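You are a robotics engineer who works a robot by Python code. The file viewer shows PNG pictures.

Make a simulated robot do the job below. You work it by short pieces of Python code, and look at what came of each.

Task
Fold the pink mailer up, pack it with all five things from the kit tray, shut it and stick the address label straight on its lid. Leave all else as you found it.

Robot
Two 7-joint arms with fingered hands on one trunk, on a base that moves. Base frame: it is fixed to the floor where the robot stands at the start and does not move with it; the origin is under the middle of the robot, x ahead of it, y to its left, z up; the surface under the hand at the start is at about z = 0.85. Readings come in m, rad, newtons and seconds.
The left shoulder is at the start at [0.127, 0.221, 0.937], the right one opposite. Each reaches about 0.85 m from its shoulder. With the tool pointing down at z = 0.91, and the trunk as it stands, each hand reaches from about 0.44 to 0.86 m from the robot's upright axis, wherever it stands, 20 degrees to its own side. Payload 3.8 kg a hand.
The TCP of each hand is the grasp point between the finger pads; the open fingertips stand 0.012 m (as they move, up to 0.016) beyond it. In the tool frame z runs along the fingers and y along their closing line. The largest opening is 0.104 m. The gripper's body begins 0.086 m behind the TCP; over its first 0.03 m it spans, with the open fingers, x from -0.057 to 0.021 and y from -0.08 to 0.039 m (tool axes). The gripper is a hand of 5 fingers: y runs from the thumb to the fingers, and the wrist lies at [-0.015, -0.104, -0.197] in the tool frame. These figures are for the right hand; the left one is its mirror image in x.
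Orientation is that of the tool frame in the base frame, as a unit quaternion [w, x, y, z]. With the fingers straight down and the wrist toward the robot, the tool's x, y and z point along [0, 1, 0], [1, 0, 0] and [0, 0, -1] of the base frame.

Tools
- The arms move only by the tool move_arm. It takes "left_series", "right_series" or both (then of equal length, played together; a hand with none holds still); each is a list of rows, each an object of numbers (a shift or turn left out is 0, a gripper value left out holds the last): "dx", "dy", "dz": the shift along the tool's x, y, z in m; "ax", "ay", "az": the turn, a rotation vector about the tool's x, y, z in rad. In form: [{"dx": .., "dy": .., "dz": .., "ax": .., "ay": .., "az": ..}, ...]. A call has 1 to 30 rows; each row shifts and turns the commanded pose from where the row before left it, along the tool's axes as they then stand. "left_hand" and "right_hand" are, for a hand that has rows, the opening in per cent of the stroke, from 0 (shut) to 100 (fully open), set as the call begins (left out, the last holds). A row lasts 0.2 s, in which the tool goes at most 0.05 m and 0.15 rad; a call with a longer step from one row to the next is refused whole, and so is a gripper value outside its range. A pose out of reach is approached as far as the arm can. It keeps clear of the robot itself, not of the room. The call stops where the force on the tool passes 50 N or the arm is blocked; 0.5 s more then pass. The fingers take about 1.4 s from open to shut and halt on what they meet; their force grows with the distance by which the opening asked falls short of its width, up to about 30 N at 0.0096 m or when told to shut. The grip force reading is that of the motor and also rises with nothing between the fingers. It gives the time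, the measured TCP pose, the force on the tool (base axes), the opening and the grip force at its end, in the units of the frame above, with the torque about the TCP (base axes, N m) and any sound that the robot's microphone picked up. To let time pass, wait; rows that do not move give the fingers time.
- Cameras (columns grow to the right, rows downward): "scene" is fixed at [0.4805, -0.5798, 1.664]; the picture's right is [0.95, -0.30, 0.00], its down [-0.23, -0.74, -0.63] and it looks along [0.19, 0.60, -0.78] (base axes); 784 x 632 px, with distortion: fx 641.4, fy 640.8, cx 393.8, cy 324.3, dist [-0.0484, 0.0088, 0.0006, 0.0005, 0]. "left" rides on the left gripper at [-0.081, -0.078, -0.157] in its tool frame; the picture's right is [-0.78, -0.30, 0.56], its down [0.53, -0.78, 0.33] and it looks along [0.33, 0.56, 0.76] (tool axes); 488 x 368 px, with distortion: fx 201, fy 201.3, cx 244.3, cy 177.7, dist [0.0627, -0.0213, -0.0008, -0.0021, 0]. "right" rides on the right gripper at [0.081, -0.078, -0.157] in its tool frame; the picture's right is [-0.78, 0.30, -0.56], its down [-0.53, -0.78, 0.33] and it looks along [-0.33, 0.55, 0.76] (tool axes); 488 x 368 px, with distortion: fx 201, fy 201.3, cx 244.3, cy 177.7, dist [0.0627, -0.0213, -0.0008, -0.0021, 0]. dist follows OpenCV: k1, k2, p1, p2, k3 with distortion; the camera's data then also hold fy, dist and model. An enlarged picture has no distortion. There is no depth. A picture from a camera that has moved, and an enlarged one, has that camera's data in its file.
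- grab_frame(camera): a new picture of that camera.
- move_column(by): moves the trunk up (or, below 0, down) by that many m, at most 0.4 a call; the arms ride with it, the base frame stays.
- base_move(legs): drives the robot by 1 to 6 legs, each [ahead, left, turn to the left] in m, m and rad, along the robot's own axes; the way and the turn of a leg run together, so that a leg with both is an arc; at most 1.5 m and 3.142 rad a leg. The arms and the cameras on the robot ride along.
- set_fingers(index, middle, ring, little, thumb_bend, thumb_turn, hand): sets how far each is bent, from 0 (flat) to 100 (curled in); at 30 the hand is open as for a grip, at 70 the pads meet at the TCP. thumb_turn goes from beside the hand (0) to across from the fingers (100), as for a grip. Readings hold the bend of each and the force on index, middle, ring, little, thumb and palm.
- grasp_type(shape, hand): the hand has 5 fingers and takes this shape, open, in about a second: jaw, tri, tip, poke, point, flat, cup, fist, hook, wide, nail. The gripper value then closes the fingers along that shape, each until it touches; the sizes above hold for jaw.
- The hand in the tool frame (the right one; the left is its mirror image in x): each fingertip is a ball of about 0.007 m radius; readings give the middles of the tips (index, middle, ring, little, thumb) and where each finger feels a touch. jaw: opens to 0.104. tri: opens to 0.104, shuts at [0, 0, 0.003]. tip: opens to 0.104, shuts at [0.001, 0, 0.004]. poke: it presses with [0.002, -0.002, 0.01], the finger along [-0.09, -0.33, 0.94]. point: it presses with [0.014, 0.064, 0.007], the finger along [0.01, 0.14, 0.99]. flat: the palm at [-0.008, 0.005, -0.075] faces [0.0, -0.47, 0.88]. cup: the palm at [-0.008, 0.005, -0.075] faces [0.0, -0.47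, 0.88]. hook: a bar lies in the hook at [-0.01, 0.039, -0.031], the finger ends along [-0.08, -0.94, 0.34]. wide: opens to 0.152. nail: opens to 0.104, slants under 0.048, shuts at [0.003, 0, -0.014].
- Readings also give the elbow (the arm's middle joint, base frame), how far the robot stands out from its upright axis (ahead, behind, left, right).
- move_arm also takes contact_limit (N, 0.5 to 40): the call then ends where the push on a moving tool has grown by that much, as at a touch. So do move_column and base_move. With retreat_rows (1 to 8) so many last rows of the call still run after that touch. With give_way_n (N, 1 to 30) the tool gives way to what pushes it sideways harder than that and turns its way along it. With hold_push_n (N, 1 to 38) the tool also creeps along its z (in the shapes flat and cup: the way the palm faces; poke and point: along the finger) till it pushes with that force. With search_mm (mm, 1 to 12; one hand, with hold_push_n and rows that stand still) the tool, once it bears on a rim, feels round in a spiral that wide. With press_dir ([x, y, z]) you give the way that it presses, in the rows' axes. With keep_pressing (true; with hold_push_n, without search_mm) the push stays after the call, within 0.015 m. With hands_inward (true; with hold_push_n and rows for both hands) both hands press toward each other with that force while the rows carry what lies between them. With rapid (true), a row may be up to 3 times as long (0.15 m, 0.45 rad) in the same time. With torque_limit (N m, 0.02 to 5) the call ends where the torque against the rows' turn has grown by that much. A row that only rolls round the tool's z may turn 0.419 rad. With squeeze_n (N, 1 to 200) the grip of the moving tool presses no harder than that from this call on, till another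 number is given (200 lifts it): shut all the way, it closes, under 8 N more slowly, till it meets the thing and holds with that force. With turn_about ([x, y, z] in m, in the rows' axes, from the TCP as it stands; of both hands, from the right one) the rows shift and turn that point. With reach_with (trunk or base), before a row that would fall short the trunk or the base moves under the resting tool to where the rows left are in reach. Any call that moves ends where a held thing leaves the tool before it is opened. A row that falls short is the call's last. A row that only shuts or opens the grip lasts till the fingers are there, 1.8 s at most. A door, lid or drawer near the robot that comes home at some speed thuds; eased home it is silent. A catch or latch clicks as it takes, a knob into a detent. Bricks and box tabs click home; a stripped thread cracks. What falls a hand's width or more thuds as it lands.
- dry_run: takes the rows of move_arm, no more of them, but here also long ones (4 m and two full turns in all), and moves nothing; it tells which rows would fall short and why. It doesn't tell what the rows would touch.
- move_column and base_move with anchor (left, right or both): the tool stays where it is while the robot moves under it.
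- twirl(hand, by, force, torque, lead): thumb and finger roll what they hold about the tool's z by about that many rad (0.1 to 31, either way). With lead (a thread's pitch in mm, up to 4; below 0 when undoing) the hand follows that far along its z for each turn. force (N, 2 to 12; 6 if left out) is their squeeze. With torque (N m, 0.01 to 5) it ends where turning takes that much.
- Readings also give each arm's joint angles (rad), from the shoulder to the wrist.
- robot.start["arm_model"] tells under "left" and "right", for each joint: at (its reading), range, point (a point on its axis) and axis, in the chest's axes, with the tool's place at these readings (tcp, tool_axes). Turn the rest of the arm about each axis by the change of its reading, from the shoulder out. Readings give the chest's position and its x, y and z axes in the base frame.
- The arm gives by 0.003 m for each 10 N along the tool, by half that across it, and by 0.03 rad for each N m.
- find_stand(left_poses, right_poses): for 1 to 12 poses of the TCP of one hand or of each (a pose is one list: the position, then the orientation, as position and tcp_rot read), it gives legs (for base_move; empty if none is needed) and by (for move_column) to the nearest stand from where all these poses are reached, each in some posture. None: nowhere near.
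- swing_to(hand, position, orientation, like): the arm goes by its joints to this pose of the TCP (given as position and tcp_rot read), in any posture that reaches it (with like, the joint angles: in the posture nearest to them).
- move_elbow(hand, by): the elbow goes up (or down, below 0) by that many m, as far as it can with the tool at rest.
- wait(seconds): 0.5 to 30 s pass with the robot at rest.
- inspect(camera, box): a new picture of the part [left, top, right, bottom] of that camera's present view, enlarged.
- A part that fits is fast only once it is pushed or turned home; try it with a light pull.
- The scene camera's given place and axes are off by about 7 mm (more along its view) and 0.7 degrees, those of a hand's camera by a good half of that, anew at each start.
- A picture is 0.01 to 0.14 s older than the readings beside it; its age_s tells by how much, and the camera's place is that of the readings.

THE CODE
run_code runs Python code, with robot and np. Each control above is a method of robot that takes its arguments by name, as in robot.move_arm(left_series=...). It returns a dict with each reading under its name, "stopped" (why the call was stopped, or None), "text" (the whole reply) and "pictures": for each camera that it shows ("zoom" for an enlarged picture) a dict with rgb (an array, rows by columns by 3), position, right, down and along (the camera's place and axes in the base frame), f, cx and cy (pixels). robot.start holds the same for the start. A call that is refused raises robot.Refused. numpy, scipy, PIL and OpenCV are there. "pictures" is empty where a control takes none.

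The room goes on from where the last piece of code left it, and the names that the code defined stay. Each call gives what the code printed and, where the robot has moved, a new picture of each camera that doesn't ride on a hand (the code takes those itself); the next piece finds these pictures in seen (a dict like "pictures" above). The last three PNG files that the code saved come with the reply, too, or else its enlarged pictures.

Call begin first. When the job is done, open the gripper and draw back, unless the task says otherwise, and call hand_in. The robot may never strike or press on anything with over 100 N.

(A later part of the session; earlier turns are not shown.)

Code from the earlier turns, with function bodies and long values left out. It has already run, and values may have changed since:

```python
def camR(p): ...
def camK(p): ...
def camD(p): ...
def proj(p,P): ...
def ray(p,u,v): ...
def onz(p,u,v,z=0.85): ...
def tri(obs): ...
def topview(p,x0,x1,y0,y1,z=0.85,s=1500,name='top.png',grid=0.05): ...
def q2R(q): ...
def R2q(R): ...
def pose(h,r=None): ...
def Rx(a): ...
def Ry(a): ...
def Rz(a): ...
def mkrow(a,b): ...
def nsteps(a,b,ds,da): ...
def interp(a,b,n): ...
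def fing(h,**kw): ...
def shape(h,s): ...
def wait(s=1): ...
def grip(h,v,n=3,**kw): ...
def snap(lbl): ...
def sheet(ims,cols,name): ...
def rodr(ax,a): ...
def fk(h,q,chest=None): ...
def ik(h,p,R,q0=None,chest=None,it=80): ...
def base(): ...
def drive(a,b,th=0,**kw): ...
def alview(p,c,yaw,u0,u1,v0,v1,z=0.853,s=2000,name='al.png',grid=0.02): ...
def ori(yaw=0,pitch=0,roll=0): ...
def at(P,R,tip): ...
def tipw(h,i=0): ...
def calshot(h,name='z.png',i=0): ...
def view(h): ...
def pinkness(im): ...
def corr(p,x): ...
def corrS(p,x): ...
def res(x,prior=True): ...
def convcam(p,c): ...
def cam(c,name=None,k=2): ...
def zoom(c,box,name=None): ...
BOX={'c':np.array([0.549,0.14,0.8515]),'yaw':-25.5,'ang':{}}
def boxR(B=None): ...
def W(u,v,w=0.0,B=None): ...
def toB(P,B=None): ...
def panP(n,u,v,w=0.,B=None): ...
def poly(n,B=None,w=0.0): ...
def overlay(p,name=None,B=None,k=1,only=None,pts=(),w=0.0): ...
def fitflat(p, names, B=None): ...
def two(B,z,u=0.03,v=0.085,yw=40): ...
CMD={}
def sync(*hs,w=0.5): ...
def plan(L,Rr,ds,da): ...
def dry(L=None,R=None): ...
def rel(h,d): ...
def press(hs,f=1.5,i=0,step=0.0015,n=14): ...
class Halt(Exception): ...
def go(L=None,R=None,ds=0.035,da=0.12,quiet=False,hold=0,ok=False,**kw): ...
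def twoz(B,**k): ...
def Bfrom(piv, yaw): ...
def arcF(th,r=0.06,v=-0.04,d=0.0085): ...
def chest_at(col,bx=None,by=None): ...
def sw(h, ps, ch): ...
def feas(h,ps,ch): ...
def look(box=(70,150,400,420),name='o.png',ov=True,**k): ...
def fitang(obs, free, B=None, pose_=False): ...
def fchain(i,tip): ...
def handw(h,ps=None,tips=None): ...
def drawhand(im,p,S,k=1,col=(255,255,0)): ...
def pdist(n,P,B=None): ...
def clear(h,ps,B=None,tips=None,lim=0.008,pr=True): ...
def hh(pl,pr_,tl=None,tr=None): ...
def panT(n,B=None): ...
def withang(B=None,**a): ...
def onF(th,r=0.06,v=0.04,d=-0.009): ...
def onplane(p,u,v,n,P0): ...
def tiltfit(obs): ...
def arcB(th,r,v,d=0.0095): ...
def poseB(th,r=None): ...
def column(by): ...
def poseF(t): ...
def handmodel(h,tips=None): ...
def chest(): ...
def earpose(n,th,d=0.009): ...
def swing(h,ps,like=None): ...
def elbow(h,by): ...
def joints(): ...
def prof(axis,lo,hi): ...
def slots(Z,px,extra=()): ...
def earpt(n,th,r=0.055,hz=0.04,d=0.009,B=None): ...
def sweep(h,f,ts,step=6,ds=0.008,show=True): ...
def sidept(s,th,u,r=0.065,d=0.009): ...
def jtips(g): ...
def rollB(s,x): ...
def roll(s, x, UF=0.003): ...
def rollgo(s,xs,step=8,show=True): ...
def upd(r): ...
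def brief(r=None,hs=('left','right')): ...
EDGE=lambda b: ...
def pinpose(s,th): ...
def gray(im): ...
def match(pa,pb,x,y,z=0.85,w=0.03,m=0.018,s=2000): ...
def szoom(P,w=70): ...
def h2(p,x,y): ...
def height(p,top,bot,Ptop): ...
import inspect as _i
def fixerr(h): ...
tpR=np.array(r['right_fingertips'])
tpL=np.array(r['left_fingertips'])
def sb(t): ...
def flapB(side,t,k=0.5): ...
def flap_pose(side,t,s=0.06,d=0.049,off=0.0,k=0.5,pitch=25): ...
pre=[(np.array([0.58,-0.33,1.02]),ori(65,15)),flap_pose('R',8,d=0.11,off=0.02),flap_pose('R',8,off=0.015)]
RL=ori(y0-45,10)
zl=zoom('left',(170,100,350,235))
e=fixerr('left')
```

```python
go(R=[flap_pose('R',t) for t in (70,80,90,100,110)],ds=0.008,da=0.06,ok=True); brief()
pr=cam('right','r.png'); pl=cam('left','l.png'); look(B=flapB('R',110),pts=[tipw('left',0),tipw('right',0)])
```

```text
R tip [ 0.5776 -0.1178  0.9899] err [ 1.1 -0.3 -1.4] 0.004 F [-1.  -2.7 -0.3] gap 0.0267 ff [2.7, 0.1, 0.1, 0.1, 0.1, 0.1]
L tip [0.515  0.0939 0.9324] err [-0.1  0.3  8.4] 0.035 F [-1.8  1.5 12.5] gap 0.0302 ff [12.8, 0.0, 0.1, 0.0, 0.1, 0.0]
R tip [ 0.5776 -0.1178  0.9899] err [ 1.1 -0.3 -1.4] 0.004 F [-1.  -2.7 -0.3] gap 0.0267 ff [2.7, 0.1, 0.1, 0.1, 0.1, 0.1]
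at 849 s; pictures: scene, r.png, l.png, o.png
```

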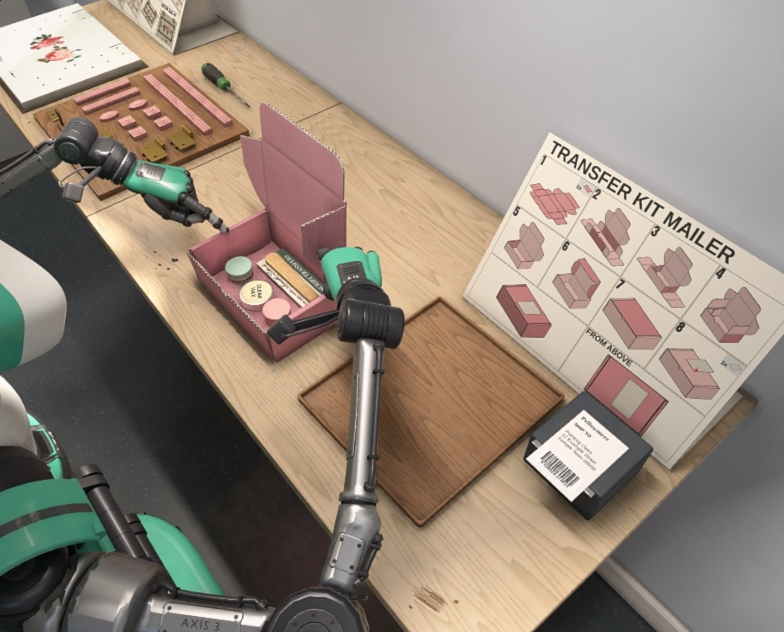

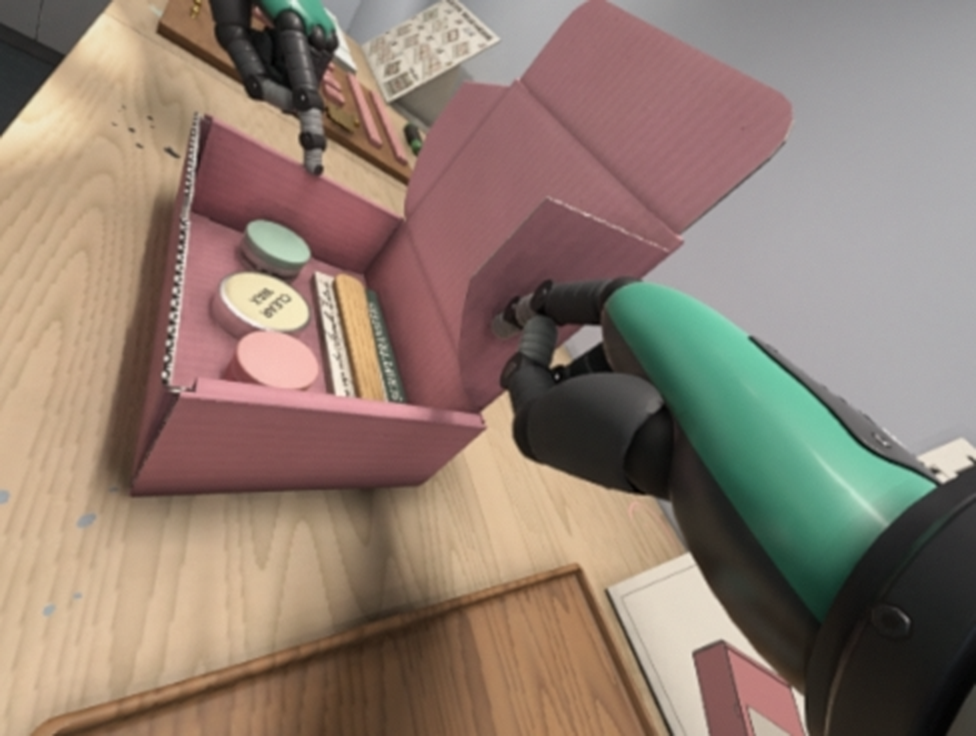

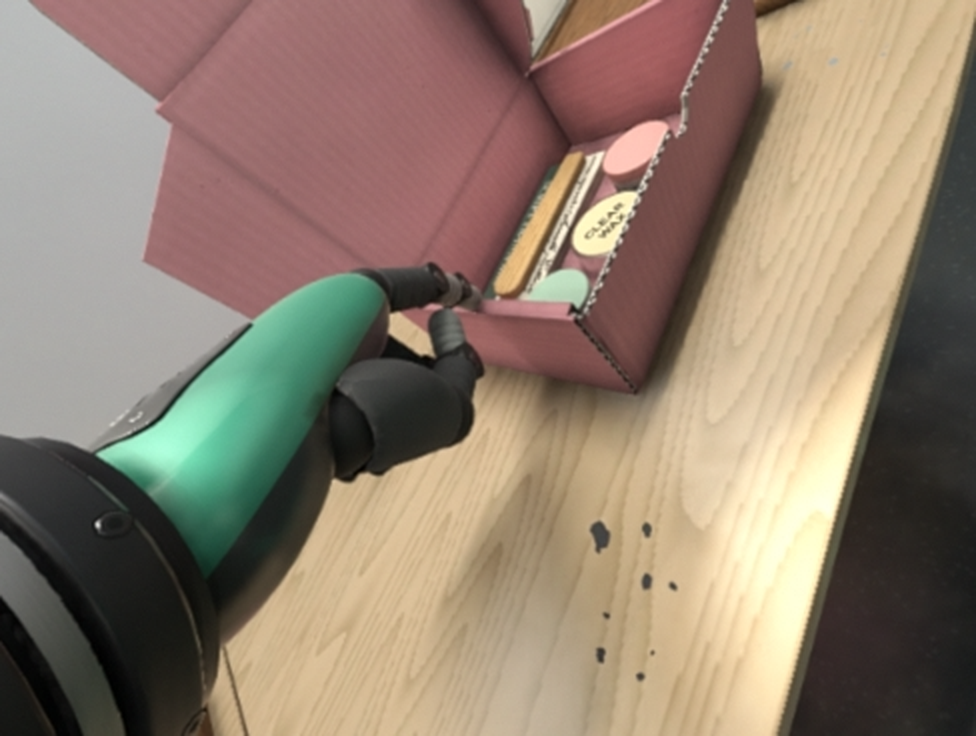

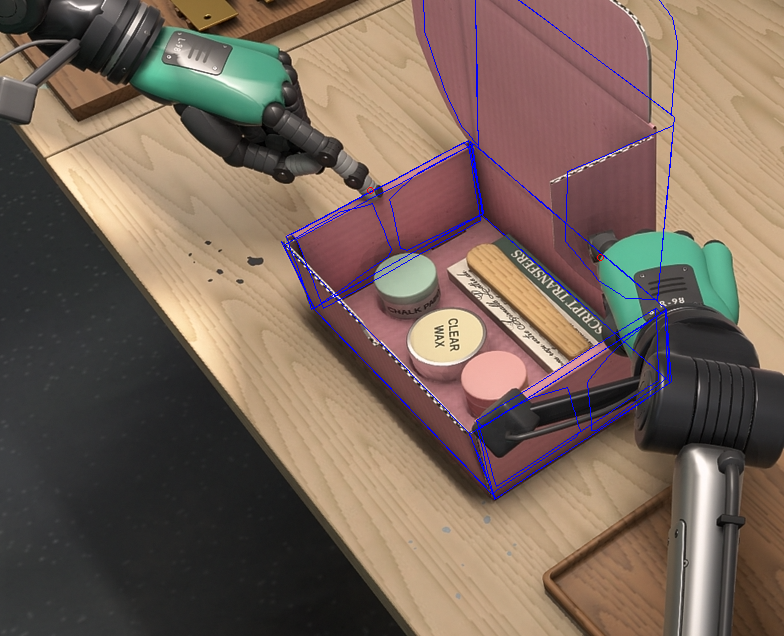

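```python
go(R=[flap_pose('R',t,k=0.45) for t in (118,125,131)],ds=0.006,da=0.06,ok=True,hold=1); brief()
pr1=cam('right','r.png'); zs1=zoom('scene',(230,110,400,330),'z.png')
go(R=[flap_pose('R',t,k=0.3) for t in (120,105,90)]+[flap_pose('R',80,k=0,off=0.01)],ds=0.008,da=0.06,ok=True,hold=1); brief()
pr=cam('right','r2.png'); look(B=withang(fR=90),pts=[tipw('left',0),tipw('right',0)])
```

```text
R tip [ 0.5867 -0.1011  0.9912] err [-0.1 -1.  -1.9] 0.007 F [-1. -3.  0.] gap 0.0268 ff [2.9, 0.0, 0.1, 0.0, 0.0, 0.0]
L tip [0.5155 0.093  0.933 ] err [-0.3 -0.7  7.7] 0.033 F [-0.2  2.5 12.1] gap 0.0306 ff [12.3, 0.0, 0.0, 0.0, 0.0, 0.1]
R tip [ 0.5867 -0.1011  0.9912] err [-0.1 -1.  -1.9] 0.007 F [-1. -3.  0.] gap 0.0268 ff [2.9, 0.0, 0.1, 0.0, 0.0, 0.0]
R tip [ 0.5781 -0.1509  0.9892] err [ 1.  -1.6 -0.7] 0.005 F [ 0.1 -0.1 -0.1] gap 0.028 ff [0.1, 0.0, 0.1, 0.1, 0.0, 0.1]
L tip [0.5156 0.0934 0.9328] err [-0.1 -0.4  7.5] 0.033 F [-0.9  2.5 12.8] gap 0.0308 ff [12.3, 0.0, 0.0, 0.0, 0.0, 0.0]
R tip [ 0.5781 -0.1509  0.9892] err [ 1.  -1.6 -0.7] 0.005 F [ 0.1 -0.1 -0.1] gap 0.028 ff [0.1, 0.0, 0.1, 0.1, 0.0, 0.1]
at 852 s; pictures: scene, z.png, r2.png, o.png
```

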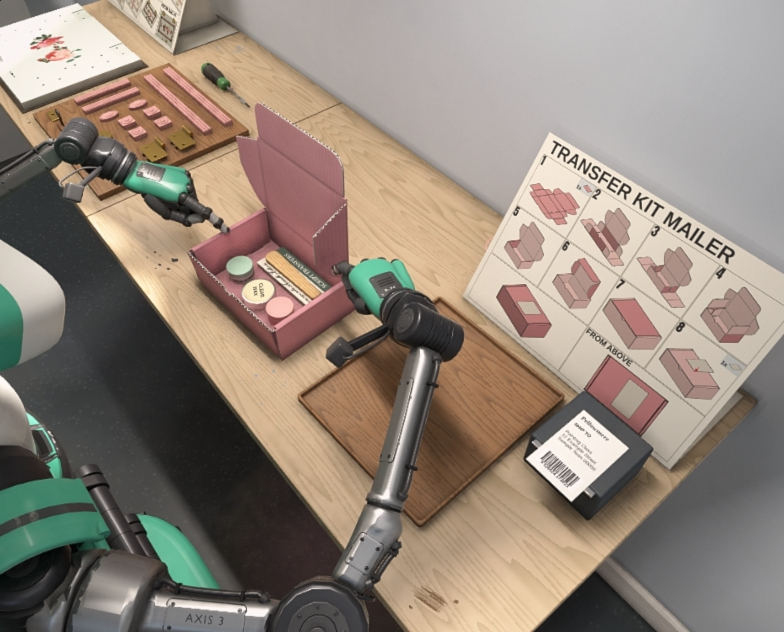

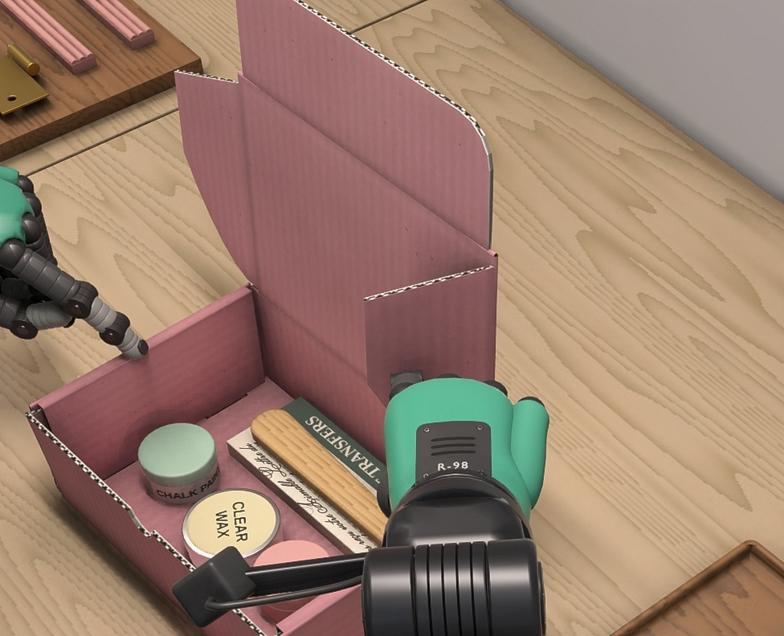

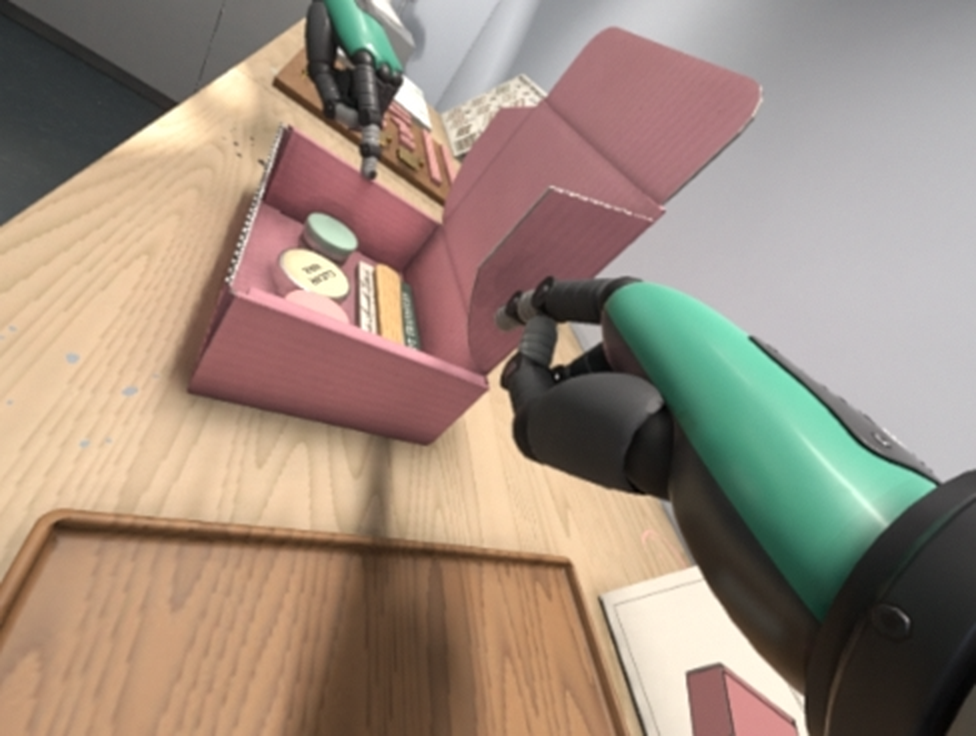

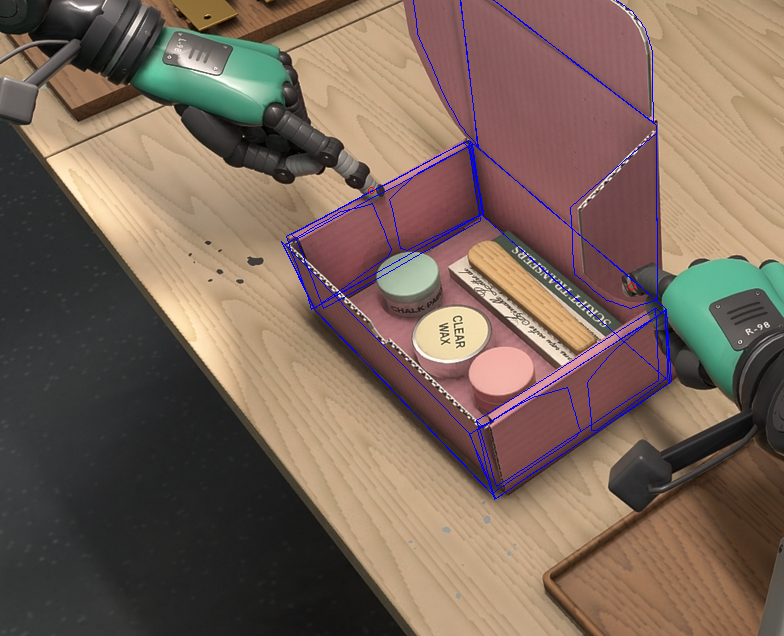

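```python
z1=zoom('scene',(170,90,400,370),'z1.png')
zr=zoom('right',(85,40,345,235),'zr.png')
```

```text
at 852 s; pictures: z1.png, zr.png
```

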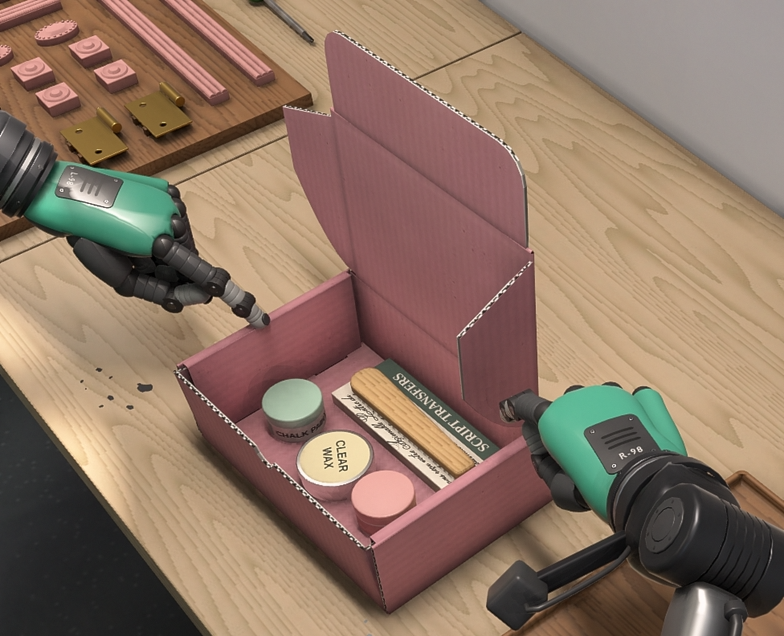

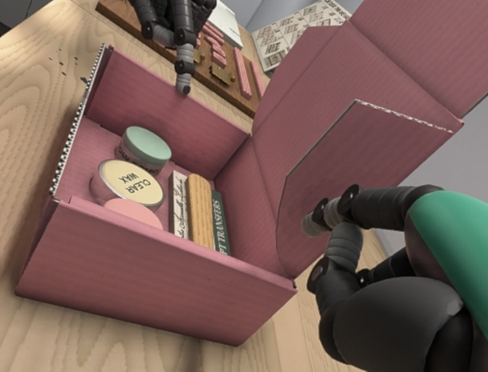

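```python
BOX['ang']['fR']=82; BOX['ang']['fL']=0; BOX['ang']['tuck']=0
obs=[(z1,'SR',(-0.078,-0.1935),(373,549)),(z1,'SR',(-0.078,-0.118),(388,612)),(z1,'F',(-0.152,0.1165),(177,372)),(z1,'SL',(0.078,0.1935),(344,270)),
(z1,'lid',(0.301,0.1068),(333,112)),(z1,'lid',(0.301,-0.1068),(532,252)),
(z1,'fR',(0.271,-0.174),(459,338)),(z1,'fR',(0.216,-0.174),(463,400)),(z1,'fL',(0.271,0.174),(284,108)),
(zr,'SR',(-0.078,-0.118),(16,293)),(zr,'SR',(0.078,-0.118),(238,346)),(zr,'SR',(0.078,-0.1935),(296,290)),(zr,'fR',(0.271,-0.174),(357,100)),(zr,'fR',(0.216,-0.174),(286,176)),(zr,'lid',(0.301,-0.1068),(463,124))]
fitang(obs,['lid','fR','fL'],pose_=True)
overlay(z1,'o.png')
```

```text
{'lid': np.float64(-0.5), 'fR': np.float64(87.6), 'fL': np.float64(0.5)} [ 0.5343 -0.0192  5.257 ] res [-0.4 -1.5  0.1  2.6 -5.3  0.   3.7 -0.2 -0.1 -3.6  2.6 -1.  -0.8 -1.6  0.5 -0.1 -1.  -2.2 -1.2  2.   0.1 -0.5  0.1  0.  -3.5  2.4 -2.   2.8 -3.   3.5]
at 852 s; pictures: o.png
```

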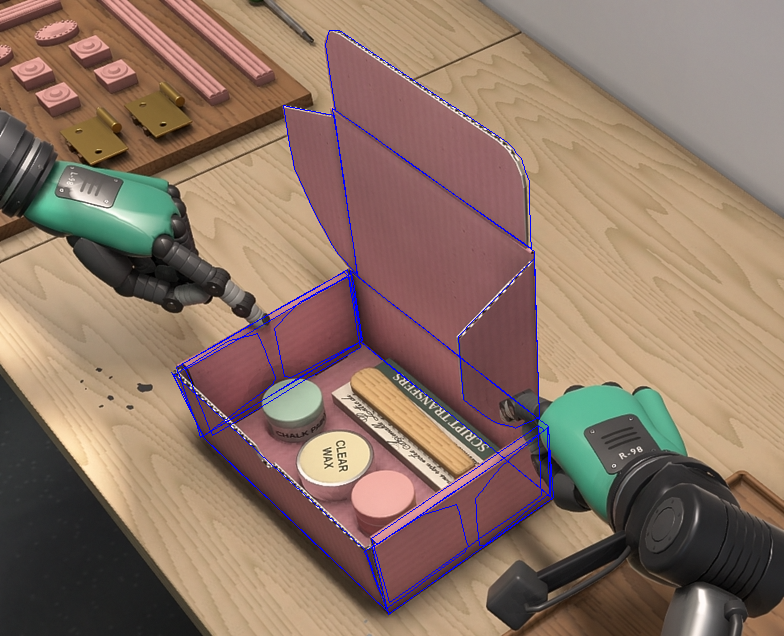

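```python
import copy
B2=copy.deepcopy(BOX); B2['ang']['fR']=125
res=fitang([(zs1,'fR',(0.271,-0.174),(365,299)),(zs1,'fR',(0.216,-0.174),(369,385)),(zs1,'lid',(0.301,-0.1068),(496,256)),(zs1,'lid',(0.301,0.1068),(241,74))],['lid','fR'],B=B2)
print(BOX['ang']['fR'])
```

```text
{'lid': np.float64(-3.4), 'fR': np.float64(130.8)} [] res [-1.2  1.  -1.6 -1.2  1.5 -2.1 -1.1 -0.9]
87.59033668914442
at 852 s; pictures: none, as the robot has not moved
```

```python
LID0=-0.5
def flapB(side,t,k=0.5):
    phi=k*0.665*1.2*sb(t)*np.cos(np.radians(t))
    return withang(**{'f'+side:t,'lid':LID0+phi})
print(toB(flap_pose('R',131,d=0.042,k=0.14)[0]+ori(BOX['yaw']+51.8,25)@tpR[0]), toB(np.array([0.5867,-0.1011,0.9912])))
go(R=[flap_pose('R',t,d=0.043,k=0.14) for t in (88,100,115,128,135.5)],ds=0.007,da=0.06,ok=True,hold=1); brief()
zs1=zoom('scene',(230,110,400,330),'z.png')
go(R=[flap_pose('R',t,d=0.043,k=0.14) for t in (120,105,92)]+[flap_pose('R',85,k=0,off=0.03)],ds=0.008,da=0.06,ok=True,hold=1); brief()
z1=zoom('scene',(170,90,400,370),'z1.png'); overlay(z1,'o.png',B=withang(fR=90))
```

```text
[ 0.0479 -0.0857  0.1379] [ 0.0447 -0.0863  0.1397]
R tip [ 0.5912 -0.0989  0.9867] err [ 0.4 -0.4 -1.9] 0.005 F [-0.8 -2.4  0. ] gap 0.0273 ff [2.0, 0.1, 0.0, 0.1, 0.1, 0.0]
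L tip [0.5156 0.0921 0.9329] err [-0.2 -0.7  7.4] 0.033 F [-0.6  1.3 11.9] gap 0.0309 ff [12.3, 0.0, 0.0, 0.0, 0.0, 0.0]
R tip [ 0.5912 -0.0989  0.9867] err [ 0.4 -0.4 -1.9] 0.005 F [-0.8 -2.4  0. ] gap 0.0273 ff [2.0, 0.1, 0.0, 0.1, 0.1, 0.0]
R tip [ 0.5845 -0.1609  0.9874] err [ 0.4  2.6 -0.8] 0.006 F [-0.4  0.8  0.4] gap 0.0283 ff [0.1, 0.1, 0.0, 0.1, 0.0, 0.0]
L tip [0.5156 0.0923 0.9328] err [-0.2 -0.5  7.3] 0.033 F [-0.7  2.2 10.8] gap 0.031 ff [12.2, 0.0, 0.0, 0.1, 0.0, 0.0]
R tip [ 0.5845 -0.1609  0.9874] err [ 0.4  2.6 -0.8] 0.006 F [-0.4  0.8  0.4] gap 0.0283 ff [0.1, 0.1, 0.0, 0.1, 0.0, 0.0]
at 858 s; pictures: scene, z.png, z1.png, o.png
```

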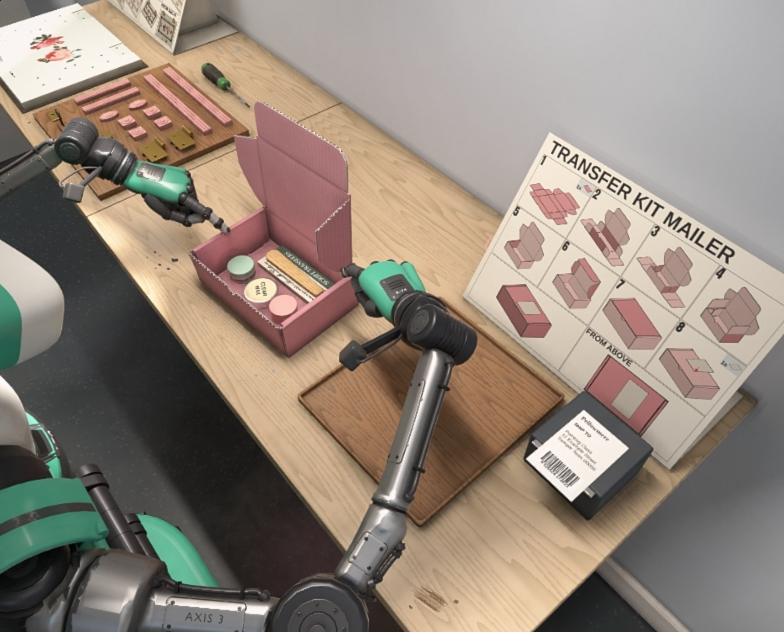

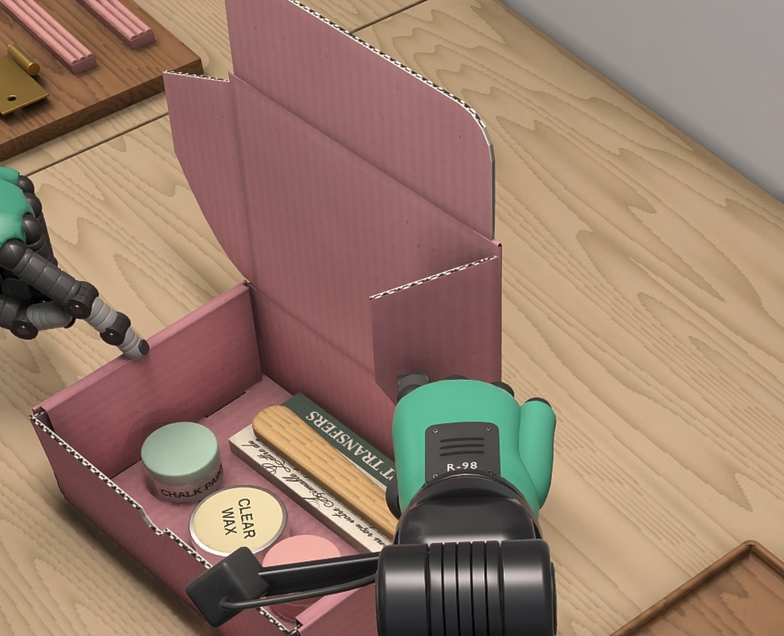

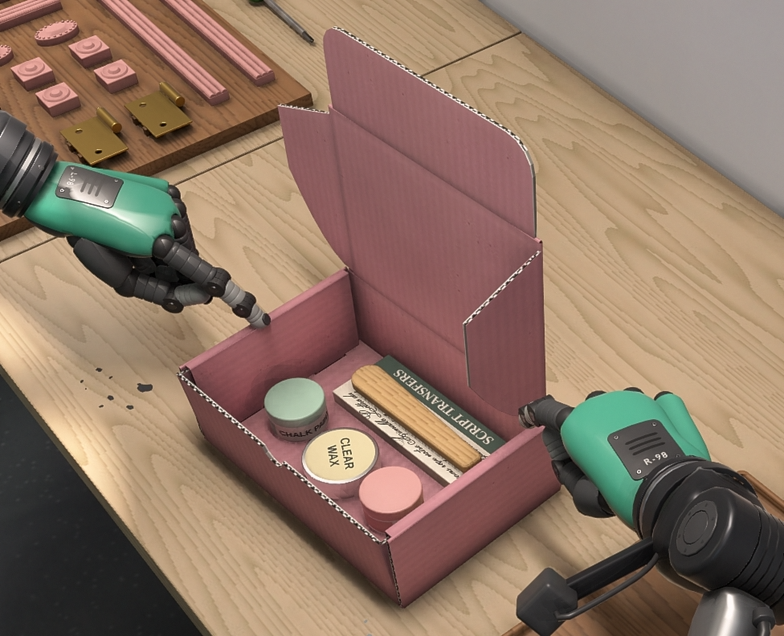

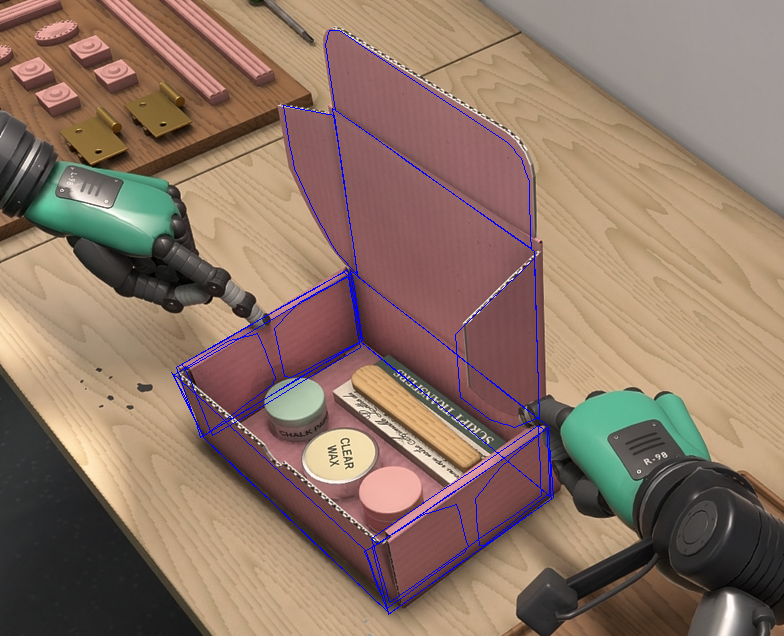

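```python
obs=[(z1,'SR',(-0.078,-0.1935),(388,543)),(z1,'SR',(-0.078,-0.118),(403,605)),(z1,'SL',(0.078,0.1935),(342,268)),(z1,'SR',(0.078,-0.118),(559,492)),
(z1,'lid',(0.301,0.1068),(330,109)),(z1,'lid',(0.301,-0.1068),(540,241)),
(z1,'fR',(0.271,-0.174),(465,325)),(z1,'fR',(0.216,-0.174),(469,387)),(z1,'fL',(0.271,0.174),(280,105))]
fitang(obs,['lid','fR','fL'],pose_=True)
press(['left'],f=19,step=0.0012,n=10); brief(); print(toB(tipw('left',0)))
z1=zoom('scene',(170,90,400,370),'z1.png'); overlay(z1,'o.png')
```

```text
{'lid': np.float64(-0.7), 'fR': np.float64(91.5), 'fL': np.float64(-2.4)} [ 0.5383 -0.0189  7.9454] res [-0.4 -0.4 -0.8  4.8  1.4  0.6  0.8 -4.3 -1.  -2.6  1.5  0.3 -0.9 -0.3  0.   1.5 -0.4 -0.9]
L tip [0.51   0.0951 0.9069] err [-2.1 -0.2  0.4] 0.003 F [ 0.7 -2.2  3.1] gap 0.0288 ff [3.2, 0.0, 0.0, 0.0, 0.1, 0.0]
L tip [0.51   0.0951 0.9069] err [-2.1 -0.2  0.4] 0.003 F [ 0.7 -2.2  3.1] gap 0.0288 ff [3.2, 0.0, 0.0, 0.0, 0.1, 0.0]
R tip [ 0.5839 -0.1622  0.9864] err [-0.1  1.3 -1.8] 0.006 F [-0.1  0.1 -0.5] gap 0.0283 ff [0.1, 0.0, 0.0, 0.0, 0.0, 0.1]
[-0.0123  0.1169  0.0554]
at 864 s; pictures: scene, z1.png, o.png
```

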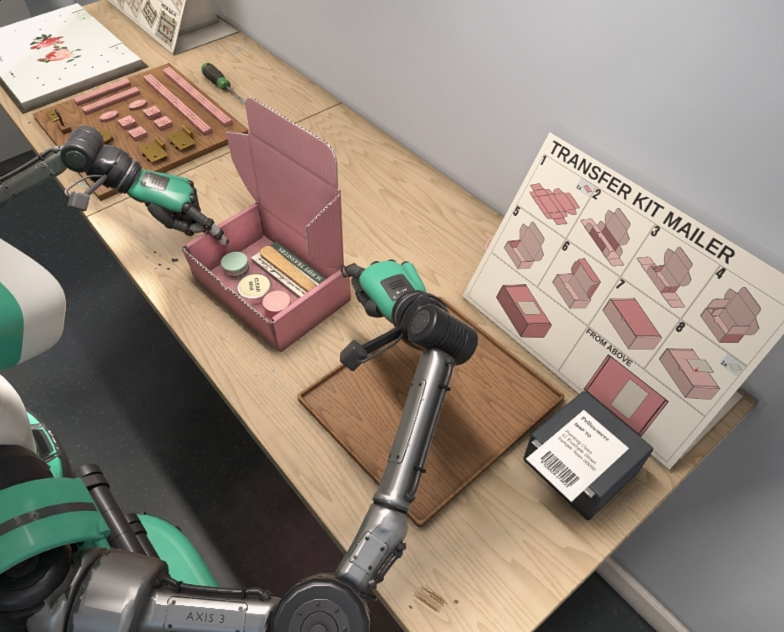

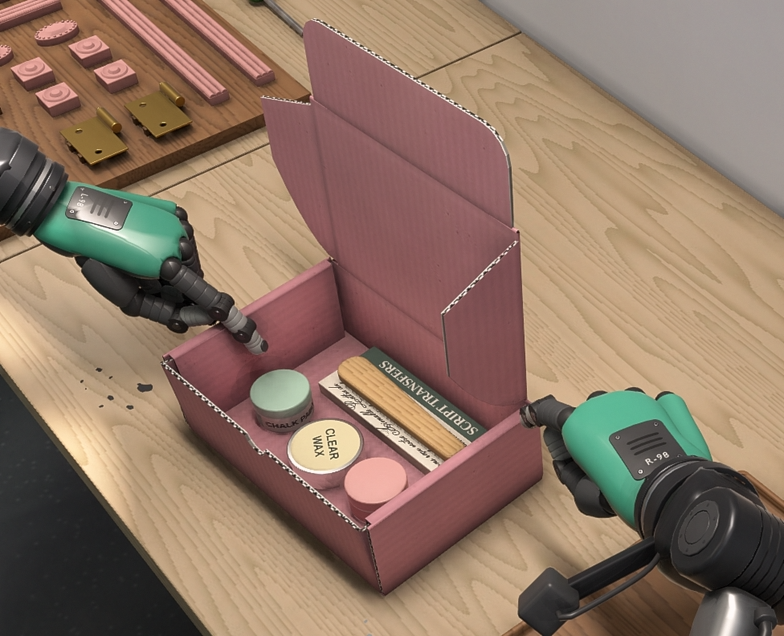

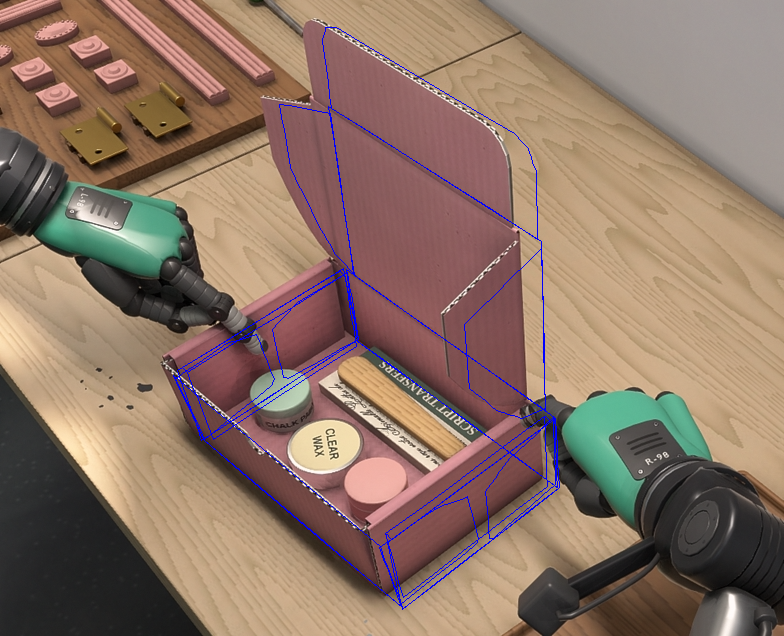

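```python
sync('left','right')
P,R=CMD['left'][:2]
go(L=[(P+np.array([0.001,-0.002,0.012]),R),(P+np.array([0.0,-0.002,0.06]),R),(P+np.array([-0.03,0.04,0.11]),R)],ds=0.01)
P,R=CMD['right'][:2]
go(R=[(P+np.array([-0.02,-0.05,0.02]),R),(np.array([0.45,-0.19,1.05]),ori(25,5))])
z1=zoom('scene',(160,80,390,360),'z1.png')
pr=cam('right','r.png'); pl=cam('left','l.png')
```

```text
L tip [0.4787 0.138  1.0138] err [ 0.5  0.8 -2. ] 0.006 F [ 0.8 -0.5 -0.2] gap 0.0277 ff [0.1, 0.0, 0.0, 0.1, 0.0, 0.0]
R tip [ 0.5038 -0.1496  1.0552] err [3.3 0.6 0.9] 0.009 F [ 0.5  0.1 -0.9] gap 0.0283 ff [0.0, 0.0, 0.1, 0.0, 0.0, 0.0]
at 871 s; pictures: scene, z1.png, r.png, l.png
```

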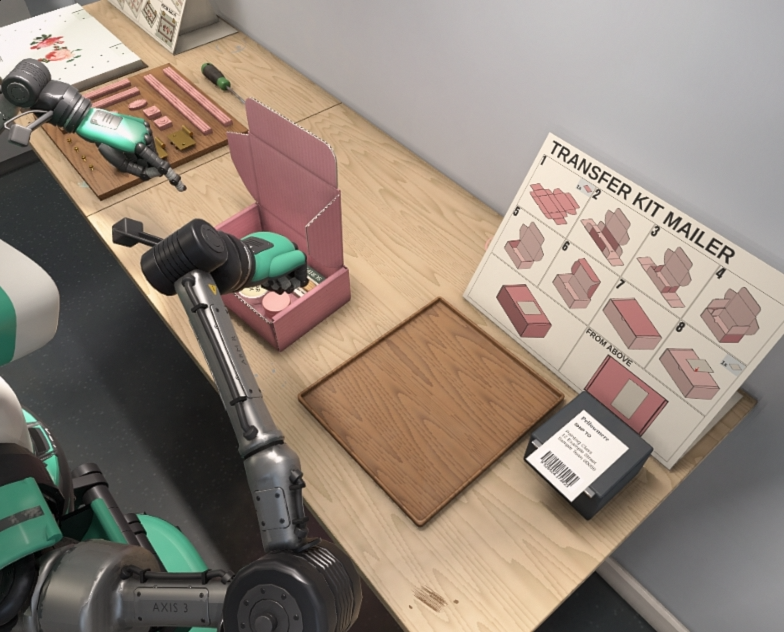

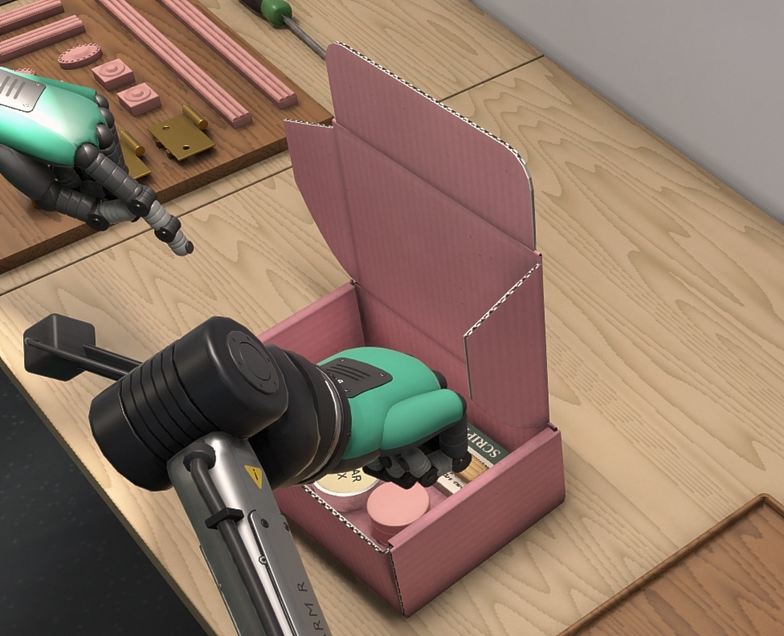

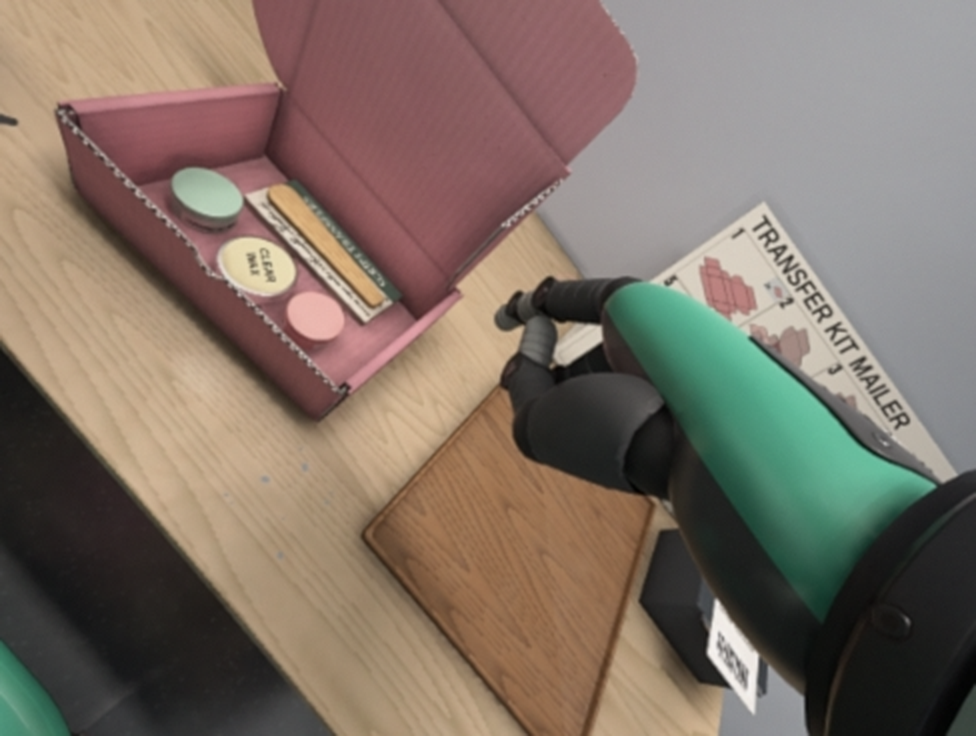

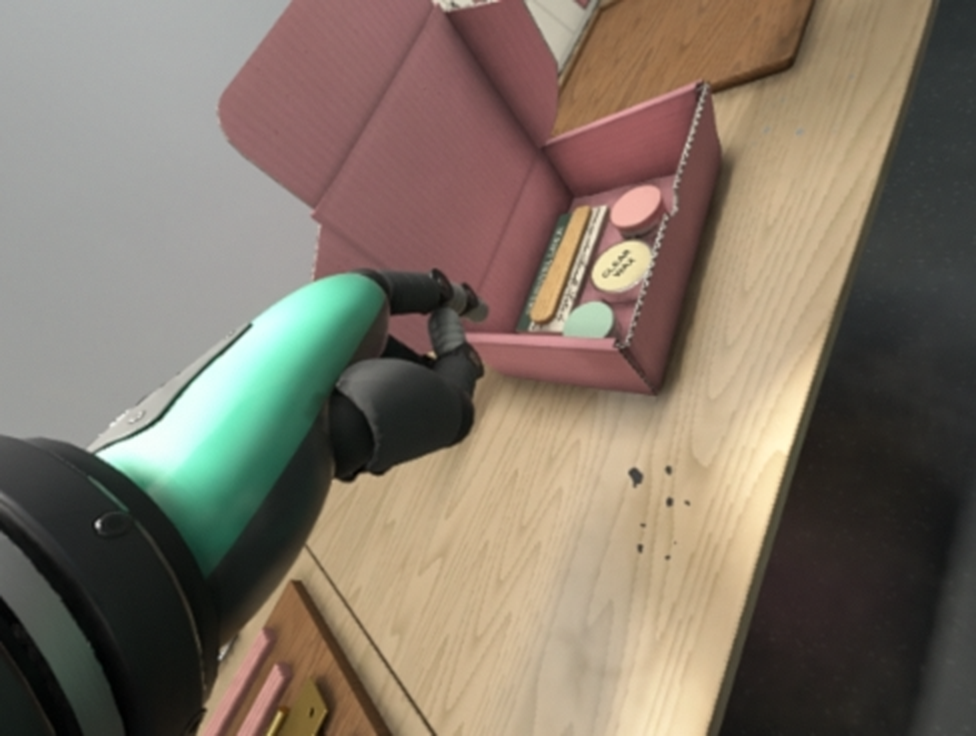

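```python
H=lambda p,n,uv,x,y:(p,n,uv,(x/2-0.25,y/2-0.25))
obs=[(z1,'SR',(-0.078,-0.1935),(392,551)),(z1,'SR',(-0.078,-0.118),(407,613)),(z1,'SL',(0.078,0.1935),(350,282)),(z1,'SR',(0.078,-0.118),(564,500)),(z1,'SR',(0.078,-0.1935),(559,430)),
(z1,'lid',(0.301,0.1068),(336,123)),(z1,'lid',(0.301,-0.1068),(540,253)),
(z1,'fR',(0.271,-0.174),(465,336)),(z1,'fR',(0.216,-0.174),(470,398)),(z1,'fL',(0.271,0.174),(285,120)),
H(pr,'F',(-0.152,0.1165),58,108),H(pr,'F',(-0.152,-0.1165),343,397),H(pr,'SR',(0.078,-0.1935),461,294),H(pr,'lid',(0.301,-0.1068),569,172),H(pr,'fR',(0.271,-0.174),503,227),
H(pl,'F',(-0.152,0.1165),624,347),H(pl,'F',(-0.152,-0.1165),706,83),H(pl,'lid',(0.301,0.1068),313,214),H(pl,'SL',(-0.078,0.118),655,393)]
fitang(obs,['lid','fR','fL','F'],pose_=True)
zr=zoom('right',(150,70,310,205)); overlay(zr,'o.png',only=['fR','SR','TR','IR','lid','B'])
from PIL import Image
im=Image.open('o.png'); im.resize((im.width*2,im.height*2),Image.BICUBIC).save('o.png')
Image.fromarray(zr['rgb']).resize((976,736),Image.BICUBIC).save('zr.png')
print(toB(zr['position']))
```

```text
{'lid': np.float64(0.0), 'fR': np.float64(91.7), 'fL': np.float64(0.0), 'F': np.float64(86.8)} [ 0.5358 -0.0003  7.495 ] res [-1.4 -0.6 -0.8  4.8  2.7 -1.5  0.8 -1.4  0.3 -1.  -1.3 -3.3  1.6  0.5 -0.7  0.3  1.   1.5 -0.6 -1.2 -0.4 -0.1  0.4 -3.   0.4 -0.7 -0.7 -0.7 -1.5 -1.3  0.9
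 -1.8  0.1 -2.  -0.   0.3  2.1 -0.4]
[-0.2171 -0.1262  0.3447]
at 871 s; pictures: o.png, zr.png
```

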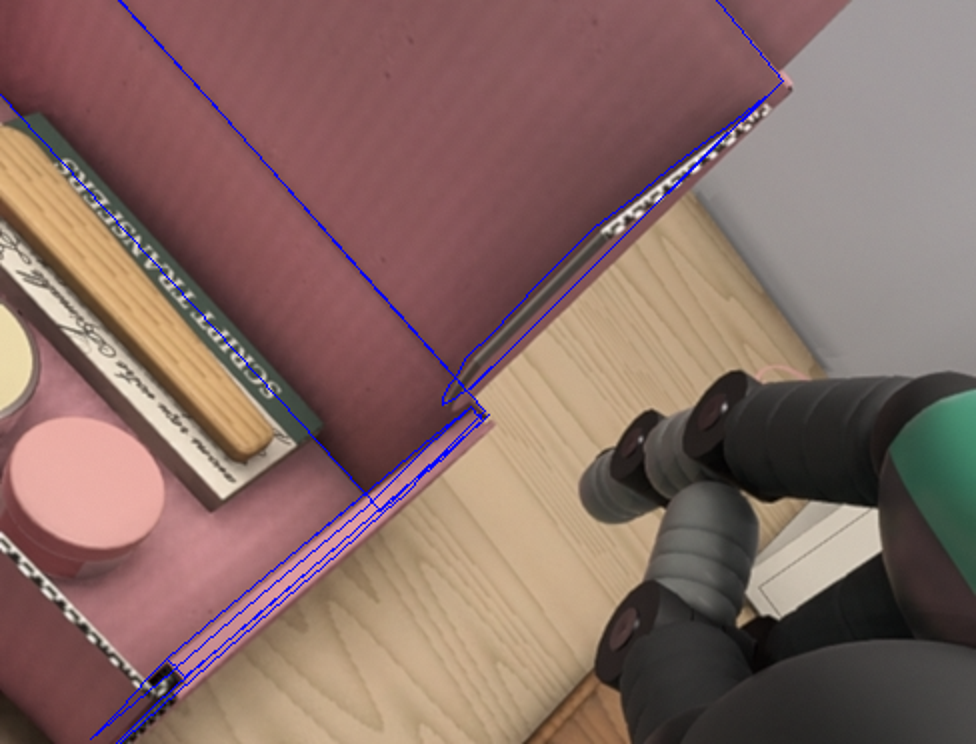

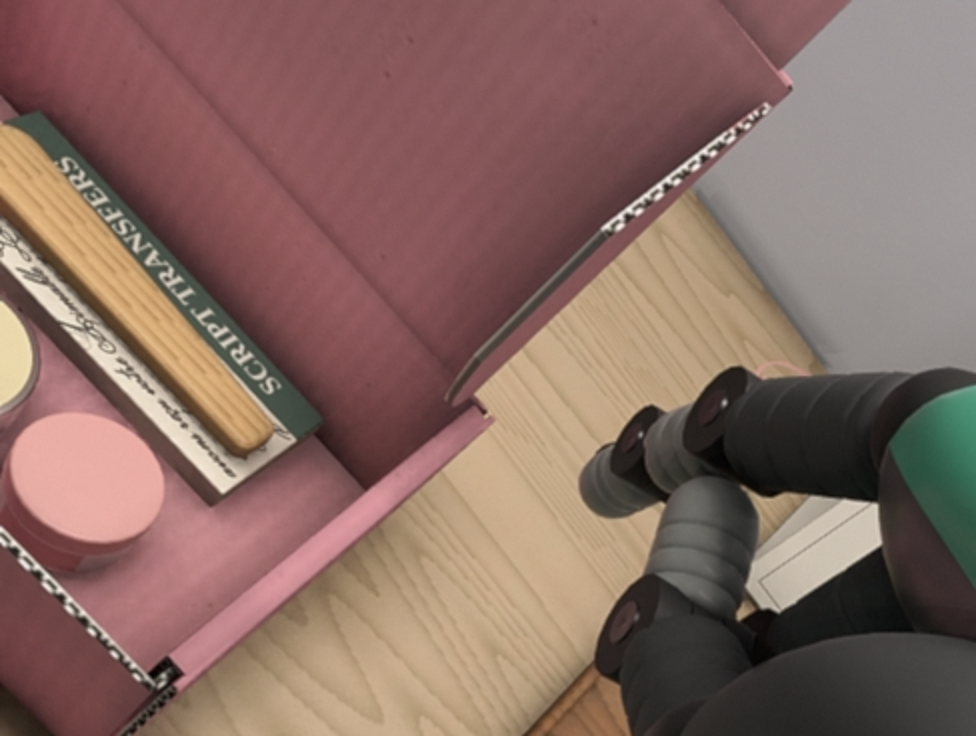

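```python
BOX['ang']['fR']=91; y0=BOX['yaw']; LID0=0.0
r=wait(0.5); tpL=np.array(r['left_fingertips'])
def kk(t): return float(np.interp(t,[0,60,90,135],[0.9,1.0,0.6,0.14]))
def fpL(t,**kw):
    a=dict(d=float(np.interp(t,[0,90,135],[0.048,0.047,0.043])),k=kk(t)); a.update(kw); return flap_pose('L',t,**a)
preL=[(np.array([0.53,0.30,1.03]),ori(-55,15)),fpL(0,d=0.10,off=0.018),fpL(0,off=0.015)]
seq=[fpL(t) for t in (0,30,60,90,110,135)]
print(sw('left',preL+seq,chest()))
dry(preL+seq,None)
tri0=jtips(0).copy(); tri0[2]=[-0.025,-0.006,-0.064]; tri0[3]=[-0.037,-0.007,-0.069]
for yw in (0,10):
  hold_R=(W(-0.02,0.003,0.031),ori(y0+yw,0))
  for t in (90,135):
    clear('right',hold_R,B=flapB('L',t,kk(t)),tips=tri0,lim=0.03); print(hh(fpL(t),hold_R))
dry(None,[(W(-0.02,0.003,0.13),ori(y0,0)),(W(-0.02,0.003,0.031),ori(y0,0))]); joints()
```

```text
[0.5373 0.647  0.6239 0.6101 0.5649 0.5173 0.475  0.4394 0.3966]
left hand would fall short: row 2, 3 (row 2: the arm is stretched; short by 0.022 m and 0.087 rad; another posture of the arm reaches the last pose; with reach_with the robot looks for a place from which the rows are in reach)
left fingertips at the last pose, as now bent (base frame): [[0.5, 0.295, 0.987], [0.427, 0.348, 1.01], [0.428, 0.364, 1.013], [0.431, 0.376, 1.016], [0.466, 0.311, 1.006]]
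r ['base:ix3 18', 'F:th1 12', 'table:ix3 21']
(0.089, 'ix3', 'palm')
r ['base:ix3 18', 'F:th1 12', 'table:ix3 21']
(0.067, 'ix3', 'palm')
r ['base:ix3 18', 'F:th1 12', 'table:ix3 21']
(0.087, 'ix3', 'palm')
r ['base:ix3 18', 'F:th1 12', 'table:ix3 21']
(0.066, 'ix3', 'palm')
every row is in reach
right fingertips at the last pose, as now bent (base frame): [[0.528, 0.233, 0.883], [0.478, 0.178, 0.941], [0.483, 0.164, 0.944], [0.49, 0.154, 0.947], [0.506, 0.217, 0.917]]
left [0.723, 1.335, 0.216, 2.044, 1.826, -1.435, -0.164] [0.1129 0.3906 0.9747]
right [2.224, 0.878, -1.22, 2.089, 1.531, -1.499, 0.838] [ 0.2654 -0.539   1.0985]
at 872 s; pictures: scene
```

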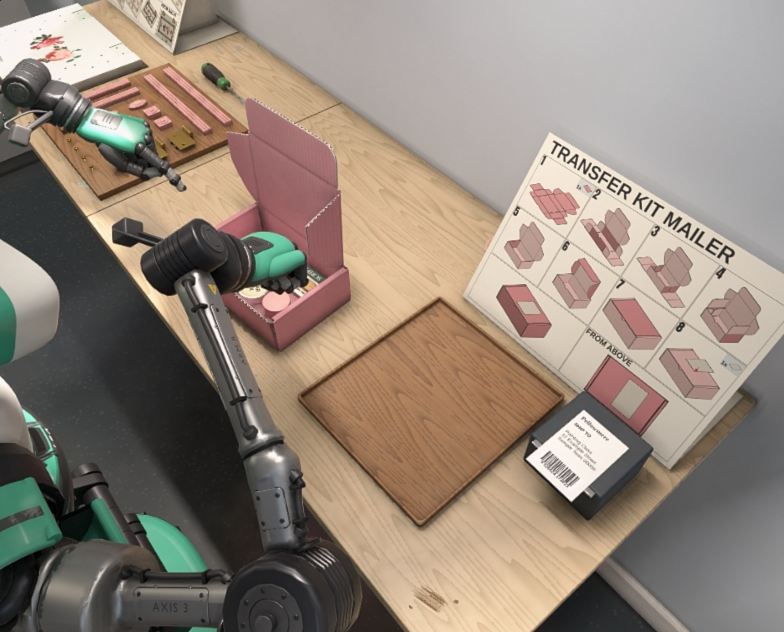

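```python
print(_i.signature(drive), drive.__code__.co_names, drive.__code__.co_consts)
print(base())
```

```text
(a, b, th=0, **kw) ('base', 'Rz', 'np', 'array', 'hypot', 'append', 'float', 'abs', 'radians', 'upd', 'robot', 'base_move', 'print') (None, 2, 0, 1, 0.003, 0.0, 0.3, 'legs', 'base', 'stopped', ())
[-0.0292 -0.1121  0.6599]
at 872 s; pictures: none, as the robot has not moved
```

```python
sync('left','right')
go(R=(np.array([0.43,-0.21,1.06]),ori(20,5)),quiet=True)
drive(-0.029,-0.012,0.66); sync('left','right'); brief()
pr=cam('right',False); pl=cam('left',False)
overlay(pr,'o1.png',k=2); overlay(pl,'o2.png',k=2)
```

```text
base [-0.0269 -0.0115  0.8318] None
L tip [0.4779 0.2395 1.0151] err [0. 0. 0.] 0.0 F [ 0.5 -0.1  0.6] gap 0.0277 ff [0.0, 0.0, 0.1, 0.1, 0.1, 0.0]
R tip [ 0.4825 -0.075   1.064 ] err [0. 0. 0.] 0.0 F [0.6 0.4 0.5] gap 0.0283 ff [0.1, 0.1, 0.0, 0.1, 0.0, 0.0]
at 876 s; pictures: scene, o1.png, o2.png
```

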